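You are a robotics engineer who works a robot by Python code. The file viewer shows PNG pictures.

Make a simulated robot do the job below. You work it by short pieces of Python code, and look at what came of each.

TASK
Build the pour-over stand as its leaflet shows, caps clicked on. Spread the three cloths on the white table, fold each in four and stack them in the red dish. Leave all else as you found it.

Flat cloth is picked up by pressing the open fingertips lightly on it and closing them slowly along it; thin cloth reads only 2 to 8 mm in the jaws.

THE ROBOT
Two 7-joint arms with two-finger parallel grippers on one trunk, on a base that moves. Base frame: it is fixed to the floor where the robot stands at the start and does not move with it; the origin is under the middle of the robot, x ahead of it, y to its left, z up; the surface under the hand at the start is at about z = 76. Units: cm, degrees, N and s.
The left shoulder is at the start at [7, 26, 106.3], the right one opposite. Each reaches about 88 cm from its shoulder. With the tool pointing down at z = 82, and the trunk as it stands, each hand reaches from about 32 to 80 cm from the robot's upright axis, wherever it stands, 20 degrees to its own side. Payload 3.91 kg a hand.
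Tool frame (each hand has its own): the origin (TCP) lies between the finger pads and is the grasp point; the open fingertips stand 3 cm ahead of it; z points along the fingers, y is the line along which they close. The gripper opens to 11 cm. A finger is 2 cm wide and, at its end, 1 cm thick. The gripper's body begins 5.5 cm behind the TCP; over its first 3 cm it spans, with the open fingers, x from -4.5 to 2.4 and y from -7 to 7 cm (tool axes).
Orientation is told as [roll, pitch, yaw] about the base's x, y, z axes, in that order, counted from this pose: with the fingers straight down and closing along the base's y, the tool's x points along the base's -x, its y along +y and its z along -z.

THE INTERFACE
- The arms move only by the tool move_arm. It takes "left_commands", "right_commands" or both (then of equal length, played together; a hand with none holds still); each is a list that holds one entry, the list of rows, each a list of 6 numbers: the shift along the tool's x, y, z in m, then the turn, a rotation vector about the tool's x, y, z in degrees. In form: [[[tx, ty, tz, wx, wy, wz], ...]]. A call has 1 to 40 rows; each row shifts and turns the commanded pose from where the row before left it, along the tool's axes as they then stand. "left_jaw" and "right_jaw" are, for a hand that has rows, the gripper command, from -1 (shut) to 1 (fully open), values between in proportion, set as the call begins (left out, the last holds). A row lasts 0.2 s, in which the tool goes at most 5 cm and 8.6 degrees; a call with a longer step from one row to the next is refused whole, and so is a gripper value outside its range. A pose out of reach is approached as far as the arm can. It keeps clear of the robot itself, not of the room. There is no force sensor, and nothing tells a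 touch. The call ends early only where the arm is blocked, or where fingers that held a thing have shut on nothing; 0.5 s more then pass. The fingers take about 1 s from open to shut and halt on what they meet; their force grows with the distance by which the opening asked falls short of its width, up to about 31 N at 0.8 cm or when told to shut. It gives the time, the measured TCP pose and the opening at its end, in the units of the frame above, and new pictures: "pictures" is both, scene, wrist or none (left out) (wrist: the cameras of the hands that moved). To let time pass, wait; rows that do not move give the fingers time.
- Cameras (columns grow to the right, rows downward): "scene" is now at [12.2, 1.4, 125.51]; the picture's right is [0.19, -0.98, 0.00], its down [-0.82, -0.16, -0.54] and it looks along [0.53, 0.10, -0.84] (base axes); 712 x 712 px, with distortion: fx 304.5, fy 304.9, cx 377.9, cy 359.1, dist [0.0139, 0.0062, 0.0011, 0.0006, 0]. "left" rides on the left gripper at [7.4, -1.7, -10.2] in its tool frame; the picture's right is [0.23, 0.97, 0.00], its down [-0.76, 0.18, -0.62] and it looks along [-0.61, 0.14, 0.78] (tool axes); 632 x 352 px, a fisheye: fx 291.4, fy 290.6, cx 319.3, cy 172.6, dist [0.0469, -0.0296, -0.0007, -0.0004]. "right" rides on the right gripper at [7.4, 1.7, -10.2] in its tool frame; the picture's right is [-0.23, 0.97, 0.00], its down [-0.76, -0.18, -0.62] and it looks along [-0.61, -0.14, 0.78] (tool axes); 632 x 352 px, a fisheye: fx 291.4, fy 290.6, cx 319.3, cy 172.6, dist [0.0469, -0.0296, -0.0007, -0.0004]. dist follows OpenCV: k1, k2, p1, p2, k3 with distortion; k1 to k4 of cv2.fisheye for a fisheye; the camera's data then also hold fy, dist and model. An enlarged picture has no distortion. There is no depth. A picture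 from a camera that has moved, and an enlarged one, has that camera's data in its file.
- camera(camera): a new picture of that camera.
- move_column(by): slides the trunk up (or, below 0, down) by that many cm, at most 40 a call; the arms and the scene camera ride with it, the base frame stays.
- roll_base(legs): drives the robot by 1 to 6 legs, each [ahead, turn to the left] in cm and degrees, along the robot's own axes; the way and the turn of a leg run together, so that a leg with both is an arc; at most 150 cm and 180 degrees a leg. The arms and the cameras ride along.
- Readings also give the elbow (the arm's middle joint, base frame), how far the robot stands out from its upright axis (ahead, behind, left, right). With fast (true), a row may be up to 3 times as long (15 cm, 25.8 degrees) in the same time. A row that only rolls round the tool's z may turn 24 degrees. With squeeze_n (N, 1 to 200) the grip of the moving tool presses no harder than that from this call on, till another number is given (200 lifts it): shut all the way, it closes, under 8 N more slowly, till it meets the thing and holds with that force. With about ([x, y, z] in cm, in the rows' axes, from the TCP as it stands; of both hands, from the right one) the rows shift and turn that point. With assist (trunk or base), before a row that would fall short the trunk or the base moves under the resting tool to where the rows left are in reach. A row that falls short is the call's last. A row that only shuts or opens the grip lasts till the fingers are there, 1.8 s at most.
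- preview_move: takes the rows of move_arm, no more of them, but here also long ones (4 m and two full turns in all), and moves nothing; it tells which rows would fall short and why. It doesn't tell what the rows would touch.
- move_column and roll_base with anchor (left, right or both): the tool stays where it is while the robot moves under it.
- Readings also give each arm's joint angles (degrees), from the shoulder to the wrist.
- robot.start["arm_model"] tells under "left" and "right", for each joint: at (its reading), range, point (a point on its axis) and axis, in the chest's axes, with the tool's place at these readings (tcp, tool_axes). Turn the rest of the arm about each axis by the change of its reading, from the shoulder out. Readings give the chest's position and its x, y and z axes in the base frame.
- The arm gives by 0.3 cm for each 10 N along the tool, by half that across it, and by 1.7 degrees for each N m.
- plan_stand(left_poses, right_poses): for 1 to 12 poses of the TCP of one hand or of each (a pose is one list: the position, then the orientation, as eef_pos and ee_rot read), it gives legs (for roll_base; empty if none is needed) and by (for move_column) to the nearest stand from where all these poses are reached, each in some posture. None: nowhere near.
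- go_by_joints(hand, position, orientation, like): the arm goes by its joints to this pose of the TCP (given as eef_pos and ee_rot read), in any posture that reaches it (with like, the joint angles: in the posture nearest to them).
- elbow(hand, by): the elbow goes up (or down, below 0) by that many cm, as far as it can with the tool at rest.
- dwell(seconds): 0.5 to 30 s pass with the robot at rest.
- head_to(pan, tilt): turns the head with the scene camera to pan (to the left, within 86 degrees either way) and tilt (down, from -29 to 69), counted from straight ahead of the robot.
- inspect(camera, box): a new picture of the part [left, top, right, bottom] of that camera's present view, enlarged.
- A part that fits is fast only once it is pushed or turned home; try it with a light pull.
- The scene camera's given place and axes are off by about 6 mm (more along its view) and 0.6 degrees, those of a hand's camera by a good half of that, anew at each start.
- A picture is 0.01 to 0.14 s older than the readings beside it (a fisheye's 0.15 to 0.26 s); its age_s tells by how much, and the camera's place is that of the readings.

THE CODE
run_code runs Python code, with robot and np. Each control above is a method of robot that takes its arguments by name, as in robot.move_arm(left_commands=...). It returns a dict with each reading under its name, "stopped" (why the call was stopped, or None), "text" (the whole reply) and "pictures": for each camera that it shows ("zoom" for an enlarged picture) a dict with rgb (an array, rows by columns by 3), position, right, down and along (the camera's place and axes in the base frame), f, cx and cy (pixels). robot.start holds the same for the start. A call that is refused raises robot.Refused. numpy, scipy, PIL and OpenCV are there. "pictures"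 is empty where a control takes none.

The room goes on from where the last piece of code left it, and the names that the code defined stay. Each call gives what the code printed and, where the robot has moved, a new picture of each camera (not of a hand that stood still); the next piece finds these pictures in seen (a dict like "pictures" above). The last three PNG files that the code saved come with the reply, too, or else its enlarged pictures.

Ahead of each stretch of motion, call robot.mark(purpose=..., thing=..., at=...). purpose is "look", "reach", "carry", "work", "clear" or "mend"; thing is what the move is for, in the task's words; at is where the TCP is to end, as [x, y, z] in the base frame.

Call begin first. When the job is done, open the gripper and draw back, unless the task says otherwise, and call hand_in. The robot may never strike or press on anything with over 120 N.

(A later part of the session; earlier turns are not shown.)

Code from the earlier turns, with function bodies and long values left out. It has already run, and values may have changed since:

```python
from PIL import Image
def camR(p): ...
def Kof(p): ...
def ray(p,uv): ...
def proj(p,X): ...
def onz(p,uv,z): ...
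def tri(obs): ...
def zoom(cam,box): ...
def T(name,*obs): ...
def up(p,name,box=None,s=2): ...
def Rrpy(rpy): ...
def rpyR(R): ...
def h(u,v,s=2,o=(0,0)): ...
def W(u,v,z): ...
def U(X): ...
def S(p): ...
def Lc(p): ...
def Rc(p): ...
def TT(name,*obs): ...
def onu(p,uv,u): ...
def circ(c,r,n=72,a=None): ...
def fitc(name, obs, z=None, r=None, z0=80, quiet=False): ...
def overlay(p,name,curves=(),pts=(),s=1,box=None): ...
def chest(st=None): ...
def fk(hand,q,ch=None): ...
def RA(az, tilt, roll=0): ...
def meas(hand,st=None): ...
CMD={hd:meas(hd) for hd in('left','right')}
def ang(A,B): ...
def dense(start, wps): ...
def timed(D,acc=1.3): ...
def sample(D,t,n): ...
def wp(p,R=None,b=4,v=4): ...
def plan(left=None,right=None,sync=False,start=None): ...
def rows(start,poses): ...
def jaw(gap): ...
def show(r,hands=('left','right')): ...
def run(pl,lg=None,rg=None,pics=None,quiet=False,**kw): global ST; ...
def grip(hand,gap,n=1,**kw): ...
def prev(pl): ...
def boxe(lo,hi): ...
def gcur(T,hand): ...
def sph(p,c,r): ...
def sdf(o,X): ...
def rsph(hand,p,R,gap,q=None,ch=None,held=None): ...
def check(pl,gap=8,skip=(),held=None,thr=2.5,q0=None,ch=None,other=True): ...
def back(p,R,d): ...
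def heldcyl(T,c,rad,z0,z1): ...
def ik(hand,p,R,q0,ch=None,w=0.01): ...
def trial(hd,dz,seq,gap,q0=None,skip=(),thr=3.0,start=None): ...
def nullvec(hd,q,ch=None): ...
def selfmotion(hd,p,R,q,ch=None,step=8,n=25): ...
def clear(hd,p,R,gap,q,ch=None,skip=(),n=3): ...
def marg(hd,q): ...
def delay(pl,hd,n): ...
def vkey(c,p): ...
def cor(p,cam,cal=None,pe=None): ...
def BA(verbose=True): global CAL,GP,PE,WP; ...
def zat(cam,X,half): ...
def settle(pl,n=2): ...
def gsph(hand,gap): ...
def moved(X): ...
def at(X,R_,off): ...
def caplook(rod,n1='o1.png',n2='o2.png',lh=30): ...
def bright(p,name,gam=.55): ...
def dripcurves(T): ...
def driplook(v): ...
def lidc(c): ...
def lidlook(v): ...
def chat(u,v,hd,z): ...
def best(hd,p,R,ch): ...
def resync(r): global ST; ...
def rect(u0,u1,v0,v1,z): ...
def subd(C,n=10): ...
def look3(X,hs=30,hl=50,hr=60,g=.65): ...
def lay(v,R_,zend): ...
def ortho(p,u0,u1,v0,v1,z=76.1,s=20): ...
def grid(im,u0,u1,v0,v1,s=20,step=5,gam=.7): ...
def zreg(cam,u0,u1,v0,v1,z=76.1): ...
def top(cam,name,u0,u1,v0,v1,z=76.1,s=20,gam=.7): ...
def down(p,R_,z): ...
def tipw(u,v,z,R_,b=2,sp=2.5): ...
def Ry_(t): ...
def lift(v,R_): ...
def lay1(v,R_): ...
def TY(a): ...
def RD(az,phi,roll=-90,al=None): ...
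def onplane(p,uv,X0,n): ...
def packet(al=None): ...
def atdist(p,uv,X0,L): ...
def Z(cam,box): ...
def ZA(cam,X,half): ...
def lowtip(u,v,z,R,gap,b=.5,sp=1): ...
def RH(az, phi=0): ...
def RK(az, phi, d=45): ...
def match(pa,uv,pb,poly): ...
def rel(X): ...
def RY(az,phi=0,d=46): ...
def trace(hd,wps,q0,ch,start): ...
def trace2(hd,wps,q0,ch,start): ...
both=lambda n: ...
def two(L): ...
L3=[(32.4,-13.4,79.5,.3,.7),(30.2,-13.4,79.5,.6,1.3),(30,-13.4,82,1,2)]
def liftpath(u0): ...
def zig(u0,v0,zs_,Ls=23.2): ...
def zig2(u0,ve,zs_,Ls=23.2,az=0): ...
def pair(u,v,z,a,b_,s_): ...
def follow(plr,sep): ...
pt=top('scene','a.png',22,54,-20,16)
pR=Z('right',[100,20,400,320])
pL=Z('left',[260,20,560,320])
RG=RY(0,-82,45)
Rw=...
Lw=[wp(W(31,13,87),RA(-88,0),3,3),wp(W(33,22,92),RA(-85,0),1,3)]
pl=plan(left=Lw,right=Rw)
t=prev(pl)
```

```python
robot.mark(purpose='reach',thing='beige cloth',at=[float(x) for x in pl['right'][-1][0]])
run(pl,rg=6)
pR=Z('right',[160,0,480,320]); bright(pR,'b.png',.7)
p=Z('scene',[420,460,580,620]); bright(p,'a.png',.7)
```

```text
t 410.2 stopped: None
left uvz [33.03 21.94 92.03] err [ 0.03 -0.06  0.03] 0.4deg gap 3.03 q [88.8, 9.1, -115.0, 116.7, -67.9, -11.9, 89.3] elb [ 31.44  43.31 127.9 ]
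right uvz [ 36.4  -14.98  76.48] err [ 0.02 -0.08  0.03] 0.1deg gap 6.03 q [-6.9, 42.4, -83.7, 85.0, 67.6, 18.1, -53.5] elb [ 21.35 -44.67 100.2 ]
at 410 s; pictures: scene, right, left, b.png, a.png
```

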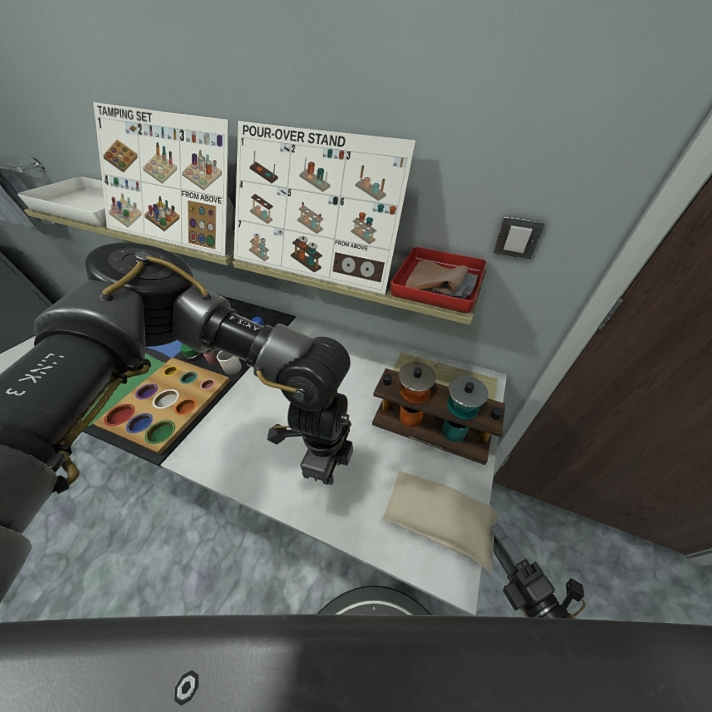

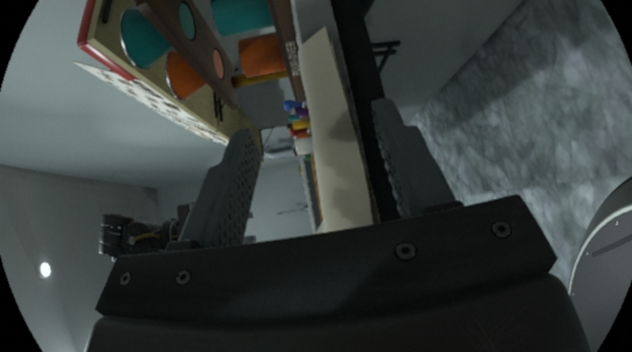

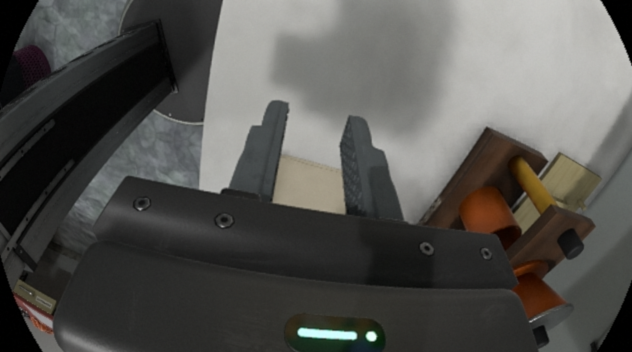

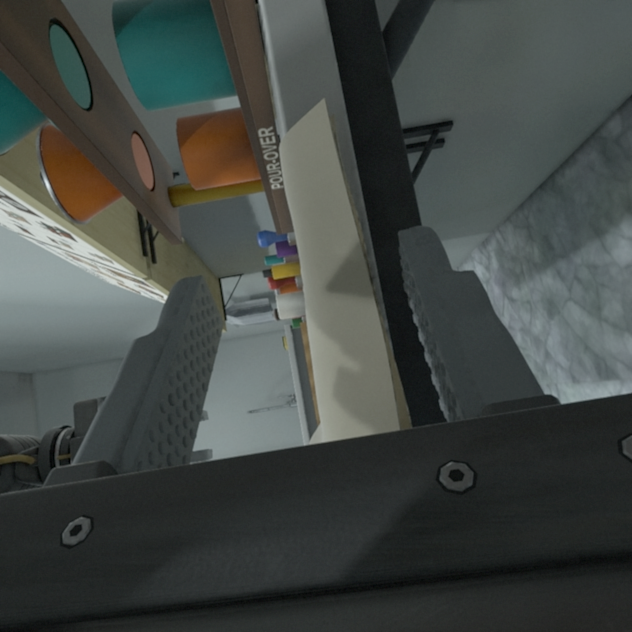

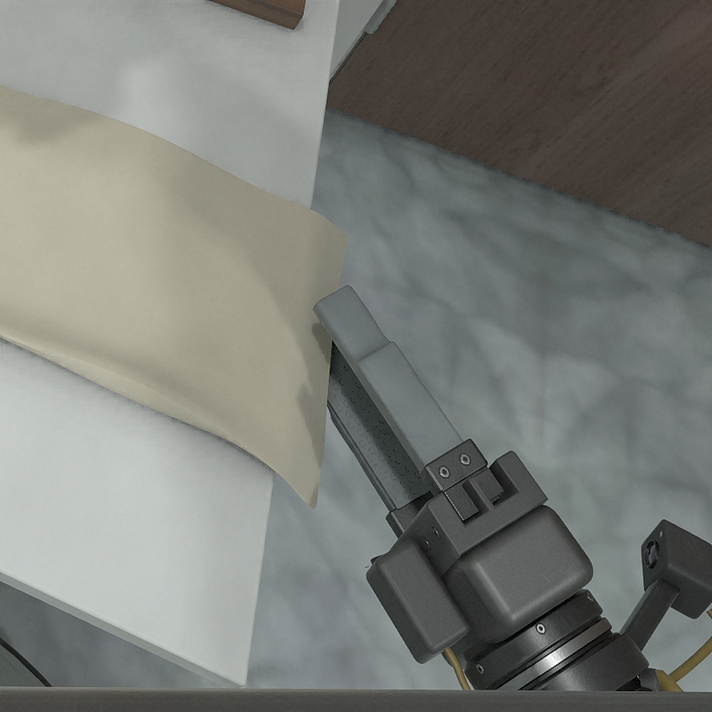

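```python
robot.mark(purpose='reach',thing='beige cloth',at=[float(x) for x in CMD['right'][0]])
grip('right',0,1,squeeze_n=15)
pR=Z('right',[200,0,440,240]); bright(pR,'b.png',.7)
p=Z('scene',[450,490,550,590]); bright(p,'a.png',.7)
```

```text
t 413.7 stopped: None
right uvz [ 36.35 -15.02  76.51] err [-0.03 -0.12  0.06] 0.2deg gap 0.24 q [-7.0, 42.5, -83.6, 85.0, 67.5, 18.2, -53.4] elb [ 21.25 -44.7  100.2 ]
at 414 s; pictures: scene, right, b.png, a.png
```

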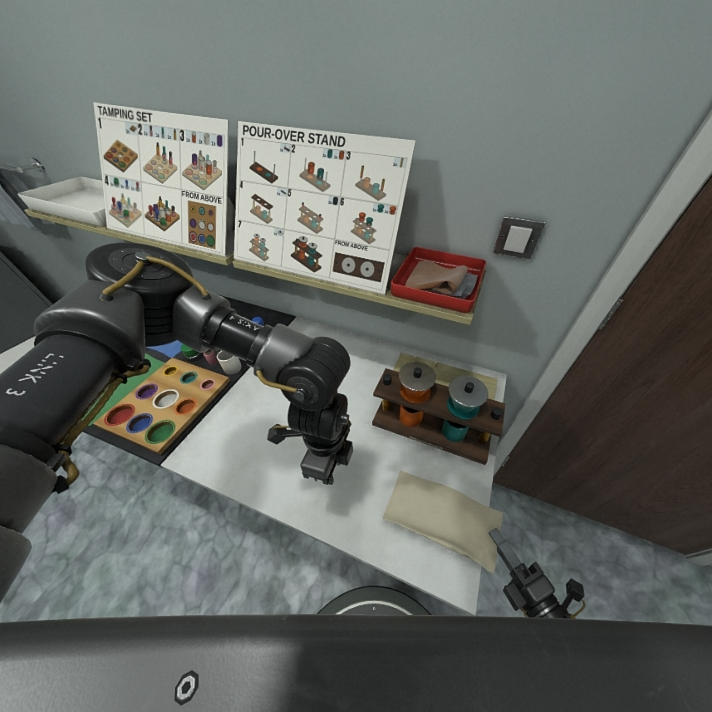

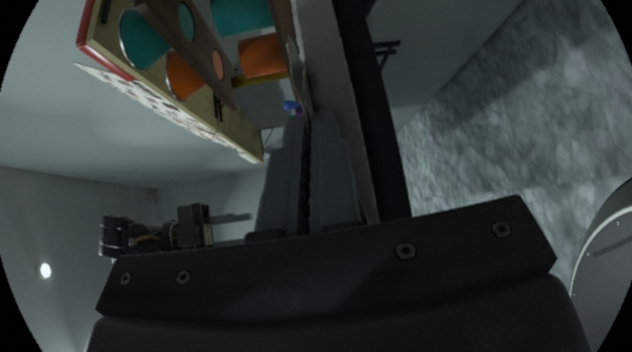

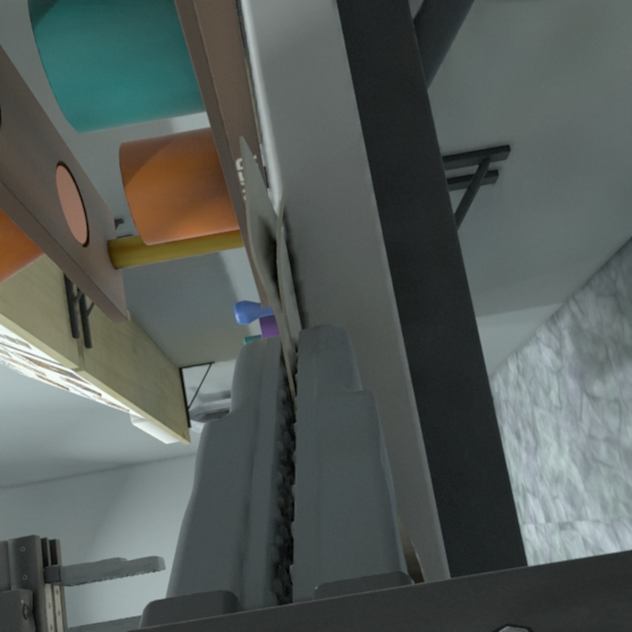

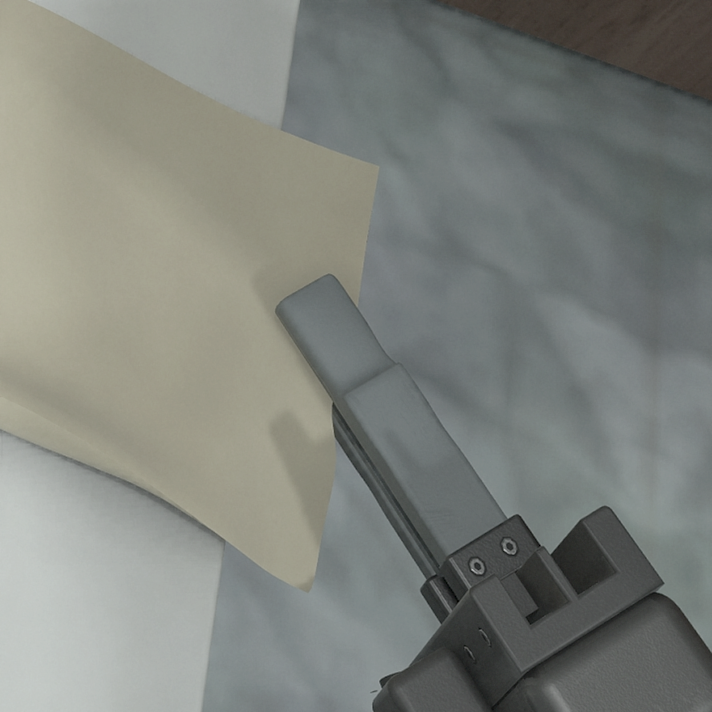

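```python
LP=liftpath(38.5)[:4]+[tipw(59,12,139,RY(35,0,45),6,4.2),tipw(69,15.3,140.5,RY(8,-6,46),3,3.1),tipw(76.6,18.2,138.6,RY(0,-14,47),2,1.9)]
pl=plan(right=LP); check(pl,gap={'right':.3},thr=4); t=prev(pl); print(t)
tips=np.array([U(p_+3*R_[:,2]) for p_,R_ in pl['right']])
print(np.round(tips[::2],1))
```

```text
right 38 rows; q end [ 125.   -4. -109.   42.  -73.    0.  -18.] ikerr 0.01 elb [ 43.23  -5.68 150.98] j5 [ 54.8   13.32 158.26]
  arms apart (11.1, 22, 'j5', 'finger')
  close: r finger-table 0.5@0
every row is in reach
[[ 38.6 -12.6  76.6]
 [ 38.9 -11.7  79. ]
 [ 39.4 -10.8  81.6]
 [ 39.9  -9.2  84.1]
 [ 40.5  -7.3  86.4]
 [ 41.1  -5.5  88.8]
 [ 41.7  -3.7  91.1]
 [ 42.4  -1.   94.5]
 [ 43.1   2.2  98.3]
 [ 44.    5.5 102.8]
 [ 45.6   8.  110.4]
 [ 47.5  10.2 118.3]
 [ 51.   11.3 125.9]
 [ 55.5  11.8 133.2]
 [ 60.   12.5 138.4]
 [ 64.1  13.7 139.8]
 [ 68.2  15.1 140.3]
 [ 72.3  16.6 139.7]
 [ 75.7  17.9 138.8]]
at 414 s; pictures: scene
```

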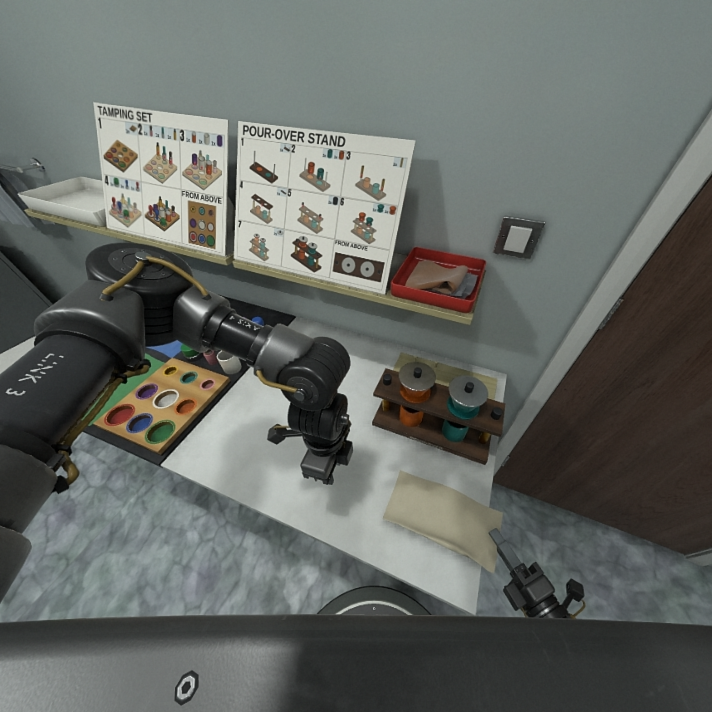

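```python
robot.mark(purpose='carry',thing='beige cloth',at=[float(x) for x in pl['right'][-1][0]])
run(settle(pl,1),squeeze_n=20)
p=Z('scene',[340,120,540,320]); bright(p,'a.png',.7)
pR=Z('right',[140,0,500,352]); bright(pR,'b.png',.6)
```

```text
t 421.9 stopped: None
right uvz [ 74.44  17.58 140.59] err [ 0.03 -0.12  0.  ] 0.3deg gap 0.24 q [129.0, -4.3, -120.7, 46.3, -66.6, 9.6, -10.5] elb [ 42.14  -5.83 152.3 ]
at 422 s; pictures: scene, right, a.png, b.png
```

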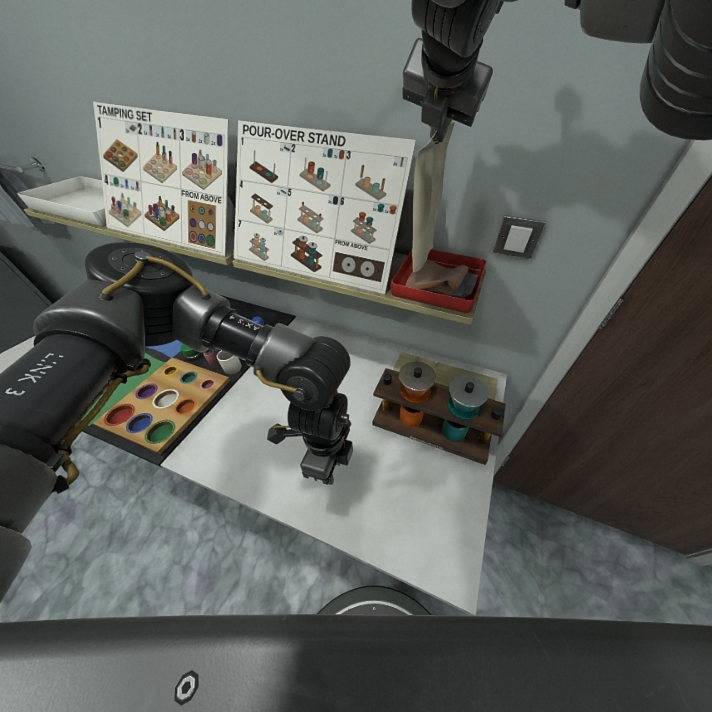

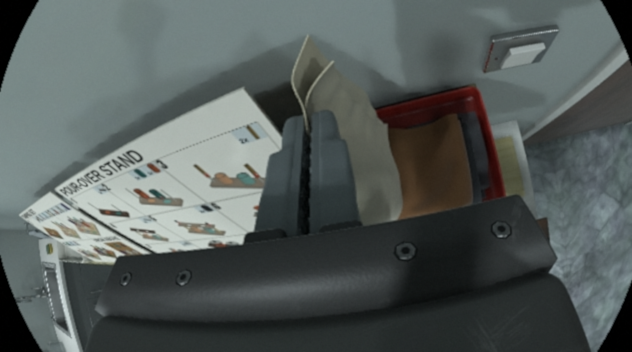

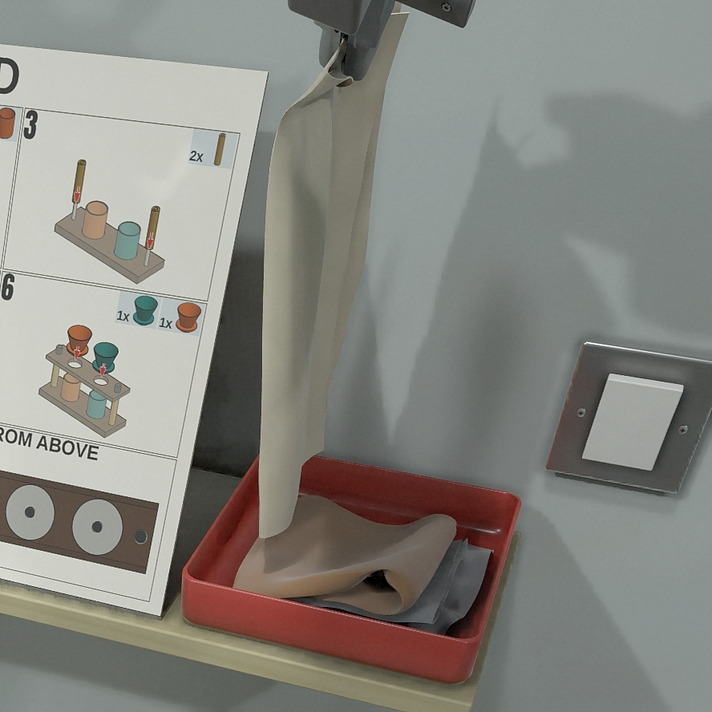

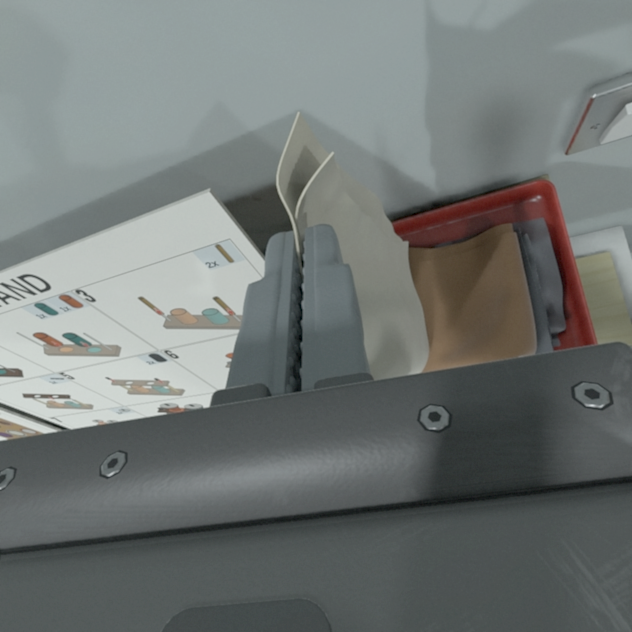

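```python
Xf=TT('far low',(p,(323,449)),(pR,(408,241)))
zl=U(Xf)[2]
for uv in [(323,449),(303,464),(296,520),(280,537),(261,535)]:
    print(uv,[U(onz(p,np.array(uv,float),z)) for z in (zl,zl-1)])
for uv in [(408,241),(414,280),(428,340),(422,370)]:
    print('w',uv,U(onz(pR,np.array(uv,float),zl)))
p3=Z('scene',[390,220,480,310]); bright(p3,'a.png',.6)
p4=Z('right',[330,80,470,220]); bright(p4,'b.png',.55)
```

```text
far low [ 82.52  17.39 115.39] [0.32 0.32]
(323, 449) [array([ 82.52,  17.71, 115.39]), array([ 84.5 ,  18.09, 114.39])]
(303, 464) [array([ 79.97,  18.42, 115.39]), array([ 81.88,  18.82, 114.39])]
(296, 520) [array([ 72.87,  16.93, 115.39]), array([ 74.58,  17.29, 114.39])]
(280, 537) [array([ 70.58,  17.3 , 115.39]), array([ 72.23,  17.67, 114.39])]
(261, 535) [array([ 70.36,  18.45, 115.39]), array([ 72.01,  18.85, 114.39])]
w (408, 241) [ 82.57  17.07 115.39]
w (414, 280) [ 78.81  17.26 115.39]
w (428, 340) [ 73.16  17.13 115.39]
w (422, 370) [ 70.61  18.18 115.39]
at 423 s; pictures: a.png, b.png
```

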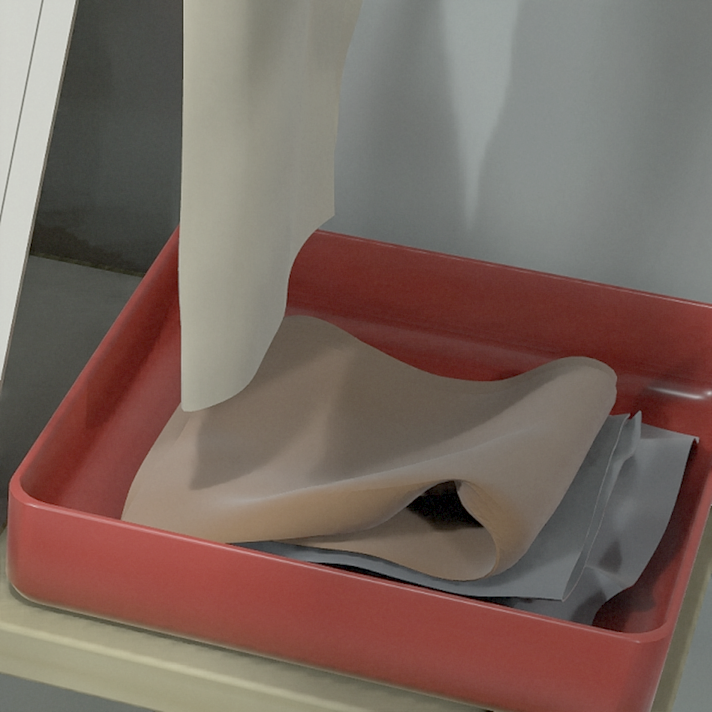

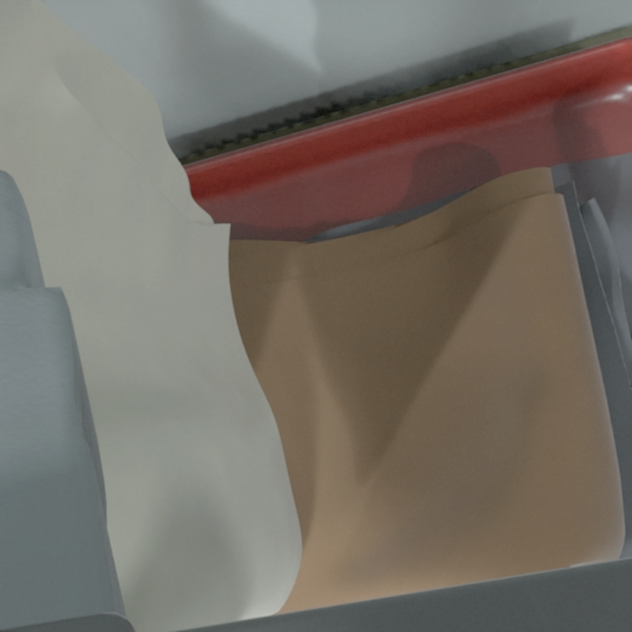

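```python
u0=76.7
A=[tipw(u0,18.4,135.2,RY(0,-14,47),.6,1.2),tipw(u0,13.9,133.4,RY(0,-18,46),2,2),tipw(u0,5.8,128.2,RY(0,-30,45),3,2.2),tipw(u0,.6,122.4,RY(0,-40,45),1.2,2)]
plA=plan(right=A); check(plA,gap={'right':.3}); t=prev(plA); print(t)
assert t.startswith('every')
robot.mark(purpose='work',thing='beige cloth',at=[float(x) for x in plA['right'][-1][0]])
run(plA)
p=Z('scene',[370,190,530,350]); bright(p,'a.png',.6)
p2=Z('right',[140,0,500,352]); bright(p2,'b.png',.6)
```

```text
right 15 rows; q end [ 118.   45. -115.  104.  -40.  -23.    2.] ikerr 0.01 elb [ 49.2  -35.38 142.36] j5 [ 58.26 -13.93 139.91]
  arms apart (30.8, 3, 'j5', 'wrist')
  close: 
every row is in reach
t 426.4 stopped: None
right uvz [ 74.62  -0.88 123.98] err [ 0.04 -0.12 -0.05] 0.1deg gap 0.24 q [116.9, 45.1, -113.1, 103.6, -41.2, -23.4, 1.7] elb [ 49.3  -35.55 142.  ]
at 426 s; pictures: scene, right, a.png, b.png
```

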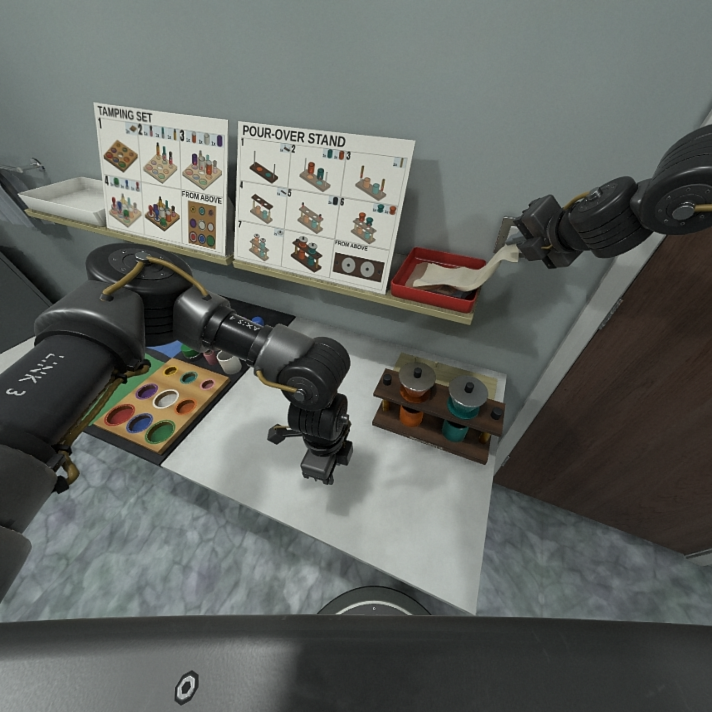

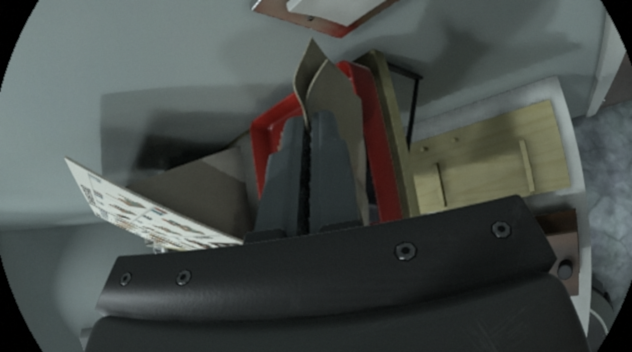

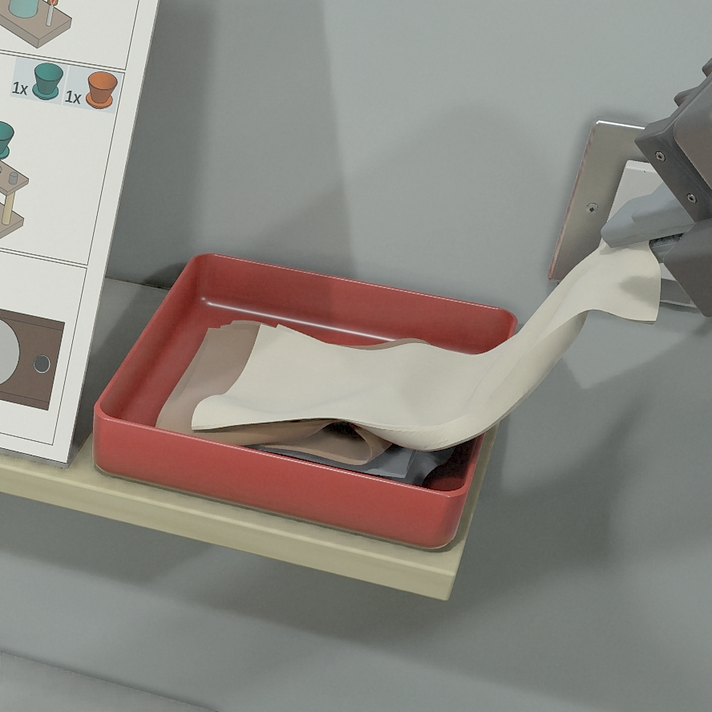

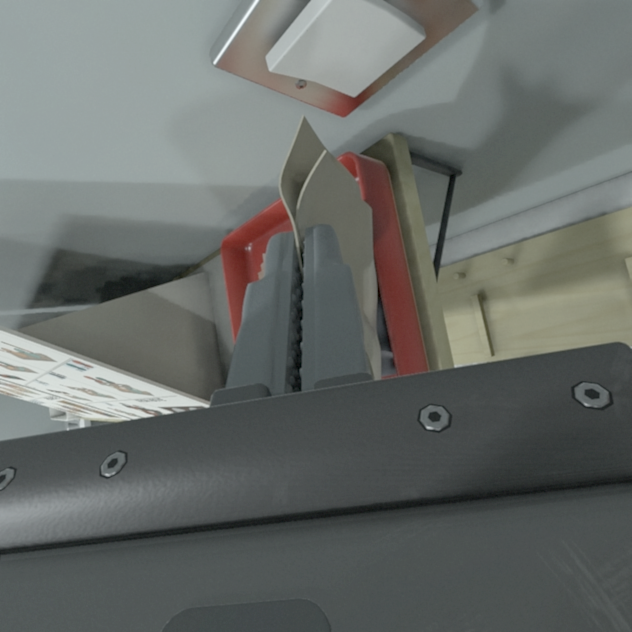

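```python
for uv in [(192,429),(262,323),(197,403),(225,392),(345,422),(420,449),(490,352)]:
    print(uv,[U(onz(p,np.array(uv,float),z)) for z in (111.5,112.3,113)])
p3=Z('scene',[470,215,550,295]); bright(p3,'a.png',.6)
```

```text
(192, 429) [array([ 70.55,  18.15, 111.5 ]), array([ 69.36,  17.87, 112.3 ]), array([ 68.33,  17.62, 113.  ])]
(262, 323) [array([ 82.15,  17.54, 111.5 ]), array([ 80.74,  17.27, 112.3 ]), array([ 79.49,  17.03, 113.  ])]
(197, 403) [array([ 72.95,  18.6 , 111.5 ]), array([ 71.72,  18.31, 112.3 ]), array([ 70.64,  18.05, 113.  ])]
(225, 392) [array([ 74.51,  17.53, 111.5 ]), array([ 73.25,  17.26, 112.3 ]), array([ 72.14,  17.02, 113.  ])]
(345, 422) [array([ 74.12,  11.  , 111.5 ]), array([ 72.86,  10.86, 112.3 ]), array([ 71.76,  10.74, 113.  ])]
(420, 449) [array([ 73.15,   6.95, 111.5 ]), array([ 71.92,   6.89, 112.3 ]), array([ 70.84,   6.85, 113.  ])]
(490, 352) [array([ 83.87,   5.06, 111.5 ]), array([ 82.42,   5.05, 112.3 ]), array([ 81.15,   5.03, 113.  ])]
at 426 s; pictures: a.png
```

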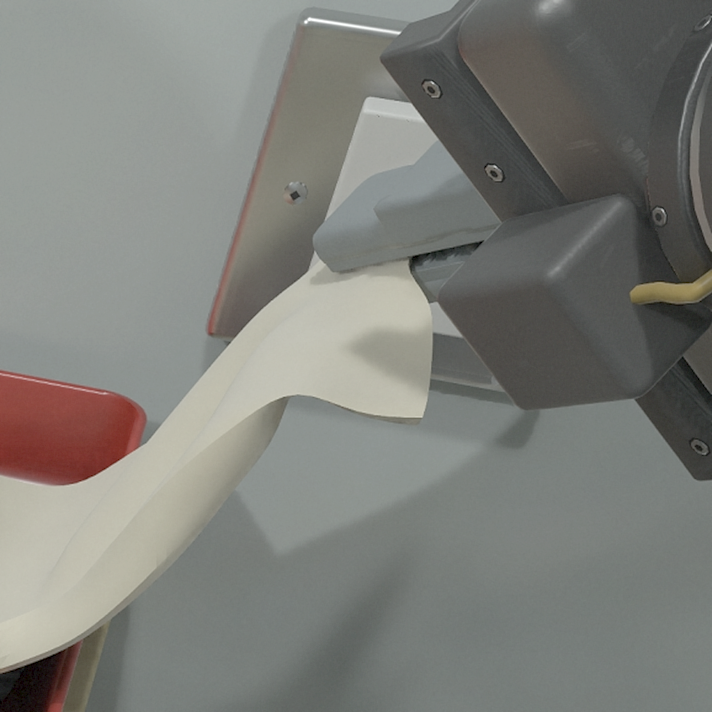

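```python
for ph in (10,16,22):
    B=[tipw(76.6,5.6,123.2,RY(0,-16,45),2,1.7),tipw(76.6,10.8,120.6,RY(0,ph/3,45),2,1.7),tipw(76.6,14.9,115,RY(0,ph,46),1,1.4)]
    plB=plan(right=B); check(plB,gap={'right':.3},other=False); print(prev(plB))
```

```text
right 20 rows; q end [ 111.   -8. -128.   57.  -71.   -8.   -9.] ikerr 0.00 elb [ 46.44  -2.23 141.49] j5 [ 55.97  18.46 136.07]
  close: 
every row is in reach
right 21 rows; q end [ 109.  -12. -131.   50.  -73.   -5.  -14.] ikerr 0.00 elb [ 45.15   0.25 140.3 ] j5 [ 55.63  20.57 135.31]
  close: r body-leaf3 2.0@20, r body-leaf2 2.2@20
every row is in reach
right 22 rows; q end [ 107.  -17. -136.   42.  -75.   -1.  -20.] ikerr 0.00 elb [ 43.67   2.76 138.51] j5 [ 55.29  22.64 134.28]
  close: r body-leaf2 1.4@21, r body-leaf3 1.6@21
every row is in reach
at 426 s; pictures: scene
```

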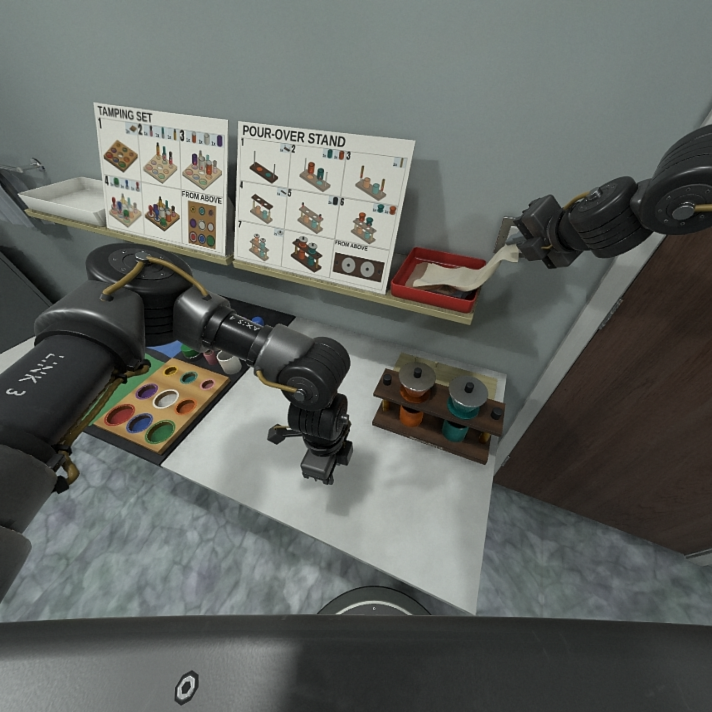

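```python
ph=16
B=[tipw(76.6,5.6,123.2,RY(0,-16,45),2,1.7),tipw(76.6,10.8,120.6,RY(0,ph/3,45),2,1.7),tipw(76.6,14.9,115.2,RY(0,ph,46),1,1.4)]
plB=plan(right=B)
robot.mark(purpose='work',thing='beige cloth',at=[float(x) for x in plB['right'][-1][0]])
run(plB)
p=Z('scene',[385,225,495,335]); bright(p,'a.png',.6)
p2=Z('right',[140,0,500,352]); bright(p2,'b.png',.6)
```

```text
t 431.1 stopped: None
right uvz [ 74.47  15.42 117.21] err [ 0.03 -0.05  0.01] 0.3deg gap 0.24 q [109.7, -11.7, -130.5, 50.1, -73.5, -4.9, -14.1] elb [ 45.23   0.05 140.4 ]
at 431 s; pictures: scene, right, a.png, b.png
```

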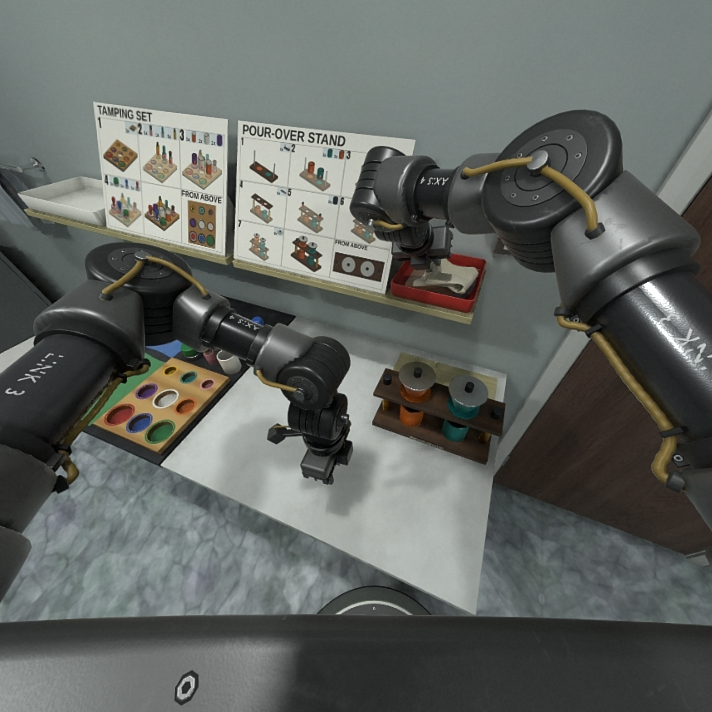

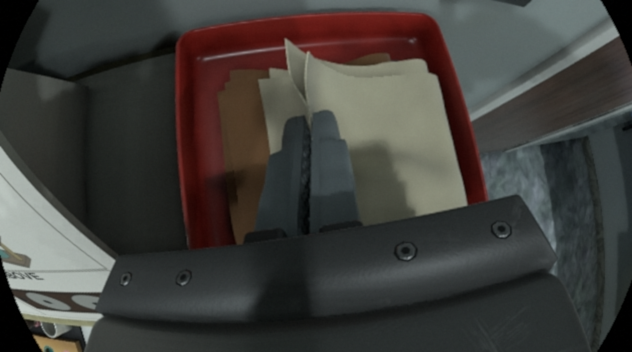

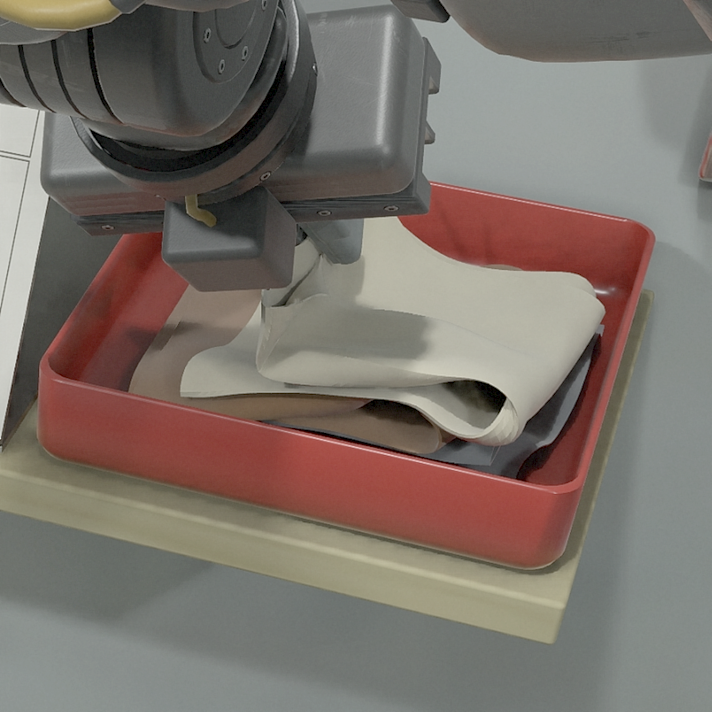

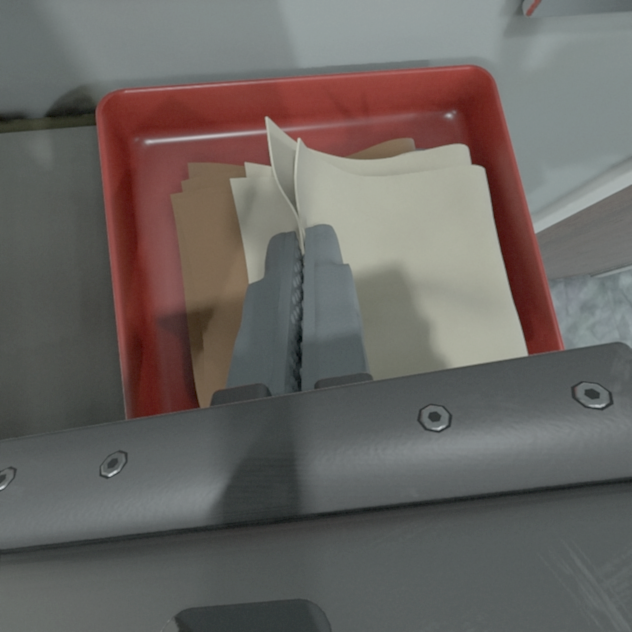

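```python
L=[tipw(76.6,15.5,115.4,RY(0,14,46),.3,.25),tipw(76.2,16.4,116.6,RY(0,8,46),.6,.7),tipw(74,16.4,120.5,RY(0,3,46),1.5,1.8),tipw(70,13.5,126,RY(0,0,42),1,2.5)]
pl=plan(right=L); check(pl,gap={'right':3.2}); t=prev(pl); print(t)
assert t.startswith('every')
robot.mark(purpose='clear',thing='beige cloth',at=[float(x) for x in pl['right'][-1][0]])
run(pl,rg=3.2)
p=Z('scene',[385,225,495,335]); bright(p,'a.png',.6)
p2=Z('right',[210,0,450,240]); bright(p2,'b.png',.6)
```

```text
right 15 rows; q end [ 125.    2. -115.   76.  -78.   -3.    1.] ikerr 0.01 elb [ 45.33  -9.24 150.51] j5 [ 50.39  13.51 148.38]
  arms apart (16.4, 0, 'j5', 'j5')
  close: r body-leaf3 1.7@4, r body-leaf2 2.2@2
every row is in reach
t 434.6 stopped: None
right uvz [ 68.01  13.43 128.27] err [ 0.02 -0.07  0.04] 0.1deg gap 3.24 q [127.7, 1.2, -120.9, 78.1, -72.6, 1.1, 3.9] elb [ 44.17  -8.97 152.  ]
at 435 s; pictures: scene, right, a.png, b.png
```

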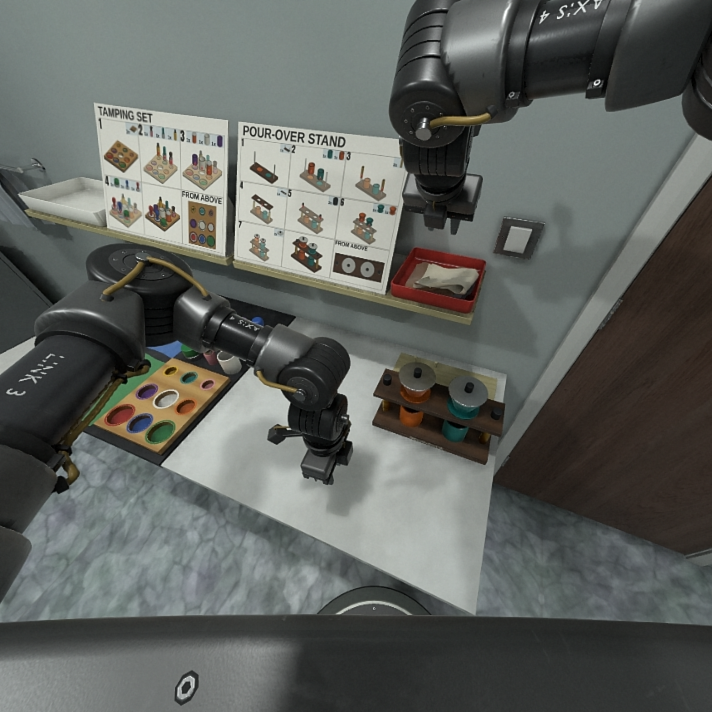

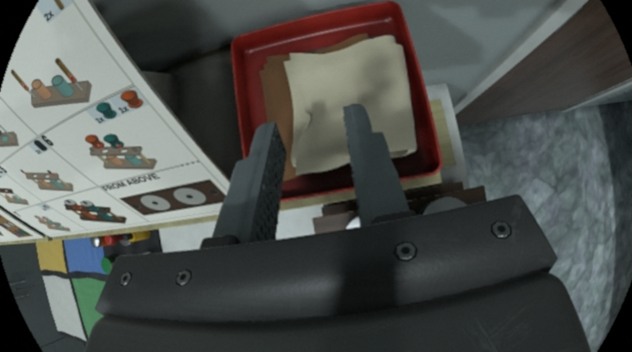

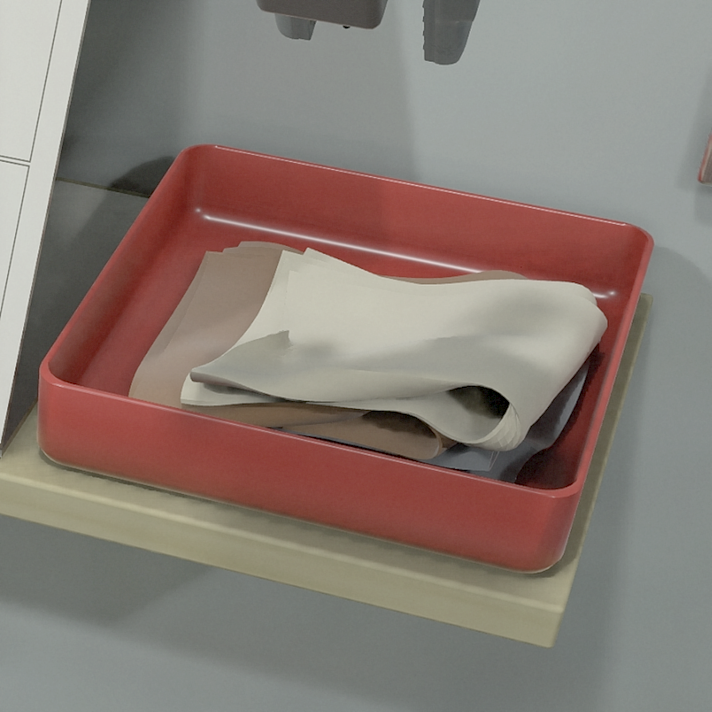

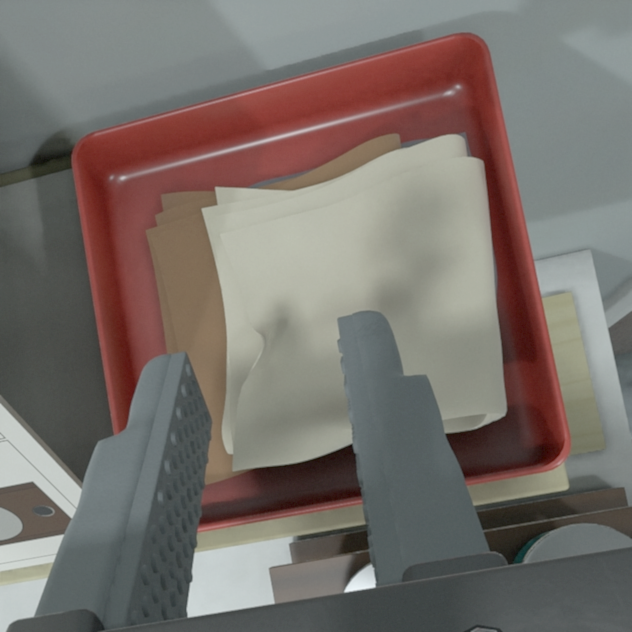

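```python
p=Z('scene',[360,335,520,495]); bright(p,'a.png',.7)
p=Z('scene',[230,115,420,305]); bright(p,'b.png',.8)
Image.fromarray(robot.start['pictures']['scene']['rgb']).save('c.png')
```

```text
at 435 s; pictures: a.png, b.png, c.png
```

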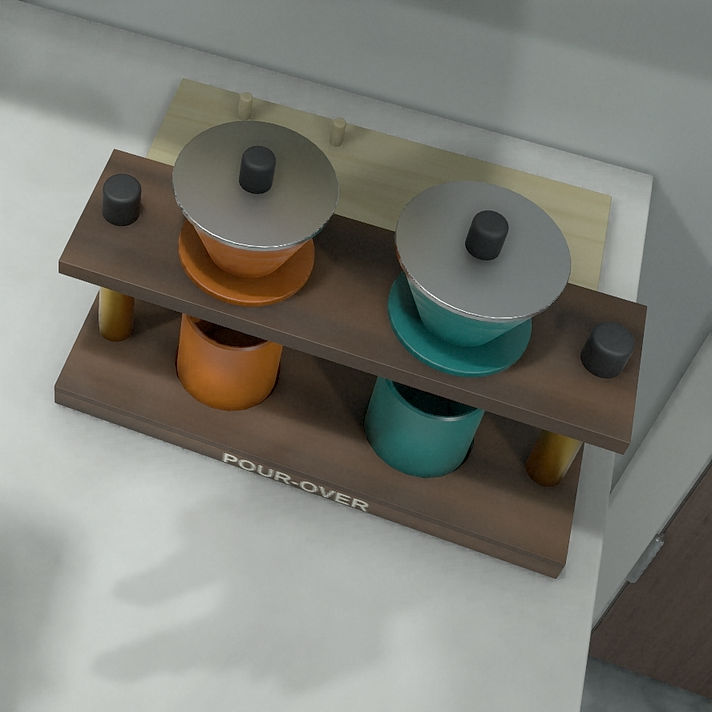

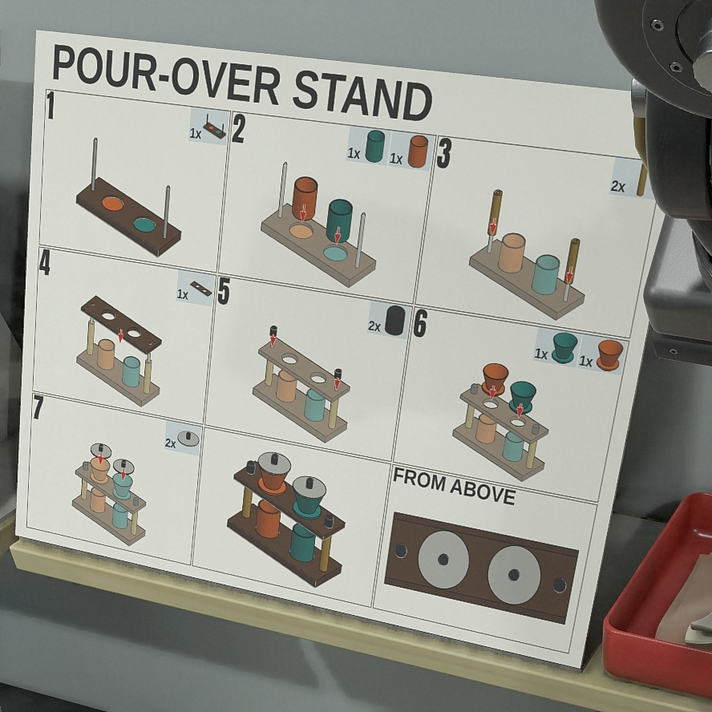

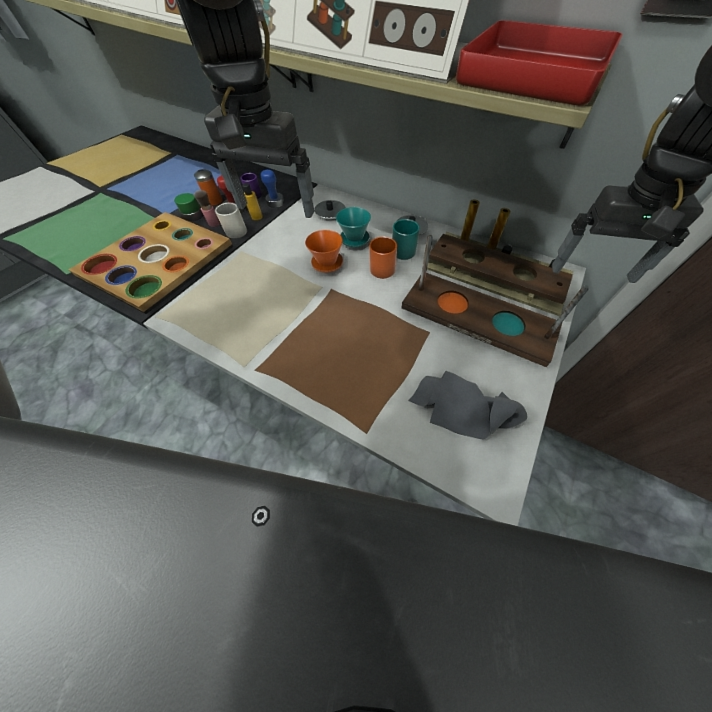

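```python
pl=plan(right=[tipw(53,-3,125,RY(0,0,35),1,3.2)]); 
pl['left']=[CMD['left']]*len(pl['right'])
check(pl,gap=11); t=prev(pl); print(t)
assert t.startswith('every')
robot.mark(purpose='clear',thing='red dish',at=[float(x) for x in pl['right'][-1][0]])
run(pl,lg=11,rg=11)
p=Z('scene',[380,205,550,335]); bright(p,'a.png',.6)
```

```text
right 10 rows; q end [ 142.   22. -110.  134.  -80.    7.   36.] ikerr 0.01 elb [ 41.82 -24.2  157.81] j5 [ 35.31  -3.57 148.87]
left 10 rows; q end [  89.    9. -115.  117.  -68.  -12.   89.] ikerr 0.00 elb [ 31.35  43.42 127.83] j5 [ 34.65  22.17 118.57]
  arms apart (20.1, 7, 'j5', 'finger')
  close: 
every row is in reach
t 437.1 stopped: None
right uvz [ 51.32  -3.07 127.5 ] err [ 0.04 -0.07  0.04] 0.3deg gap 11.01 q [147.2, 20.1, -118.3, 133.9, -71.8, 7.1, 35.5] elb [ 39.31 -23.99 159.9 ]
left uvz [32.98 21.94 92.05] err [-0.02 -0.06  0.05] 0.3deg gap 11.01 q [88.7, 9.1, -115.0, 116.7, -67.9, -11.9, 89.5] elb [ 31.44  43.31 127.9 ]
at 437 s; pictures: scene, right, left, a.png
```

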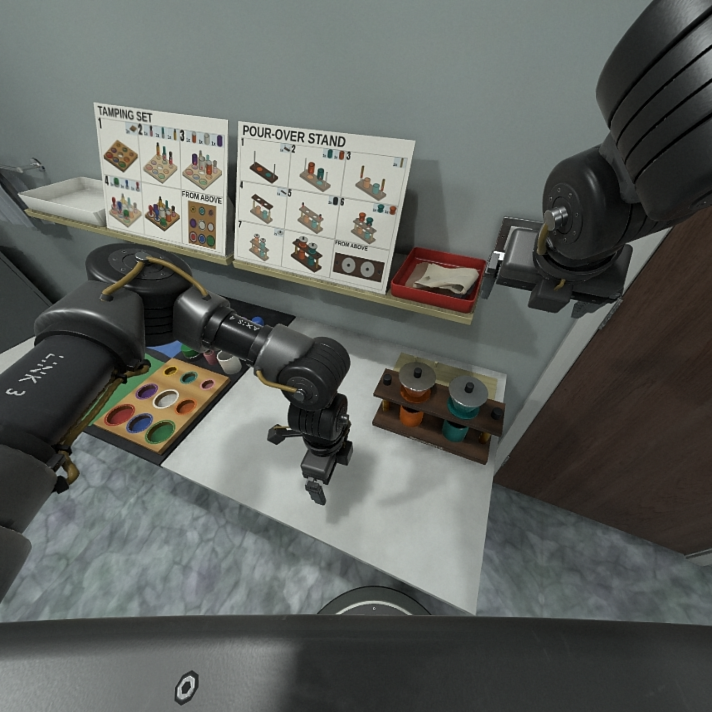

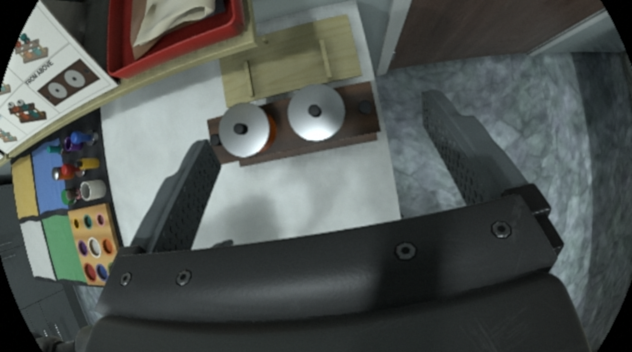

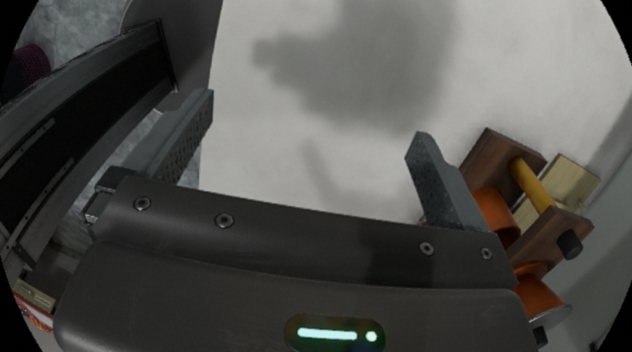

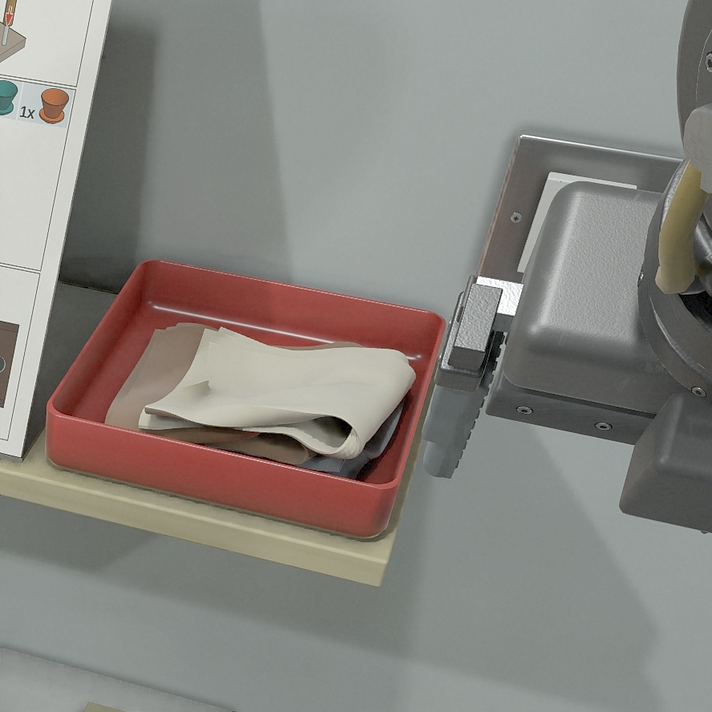

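Request:
hand_in()

```text
Handed in.
```

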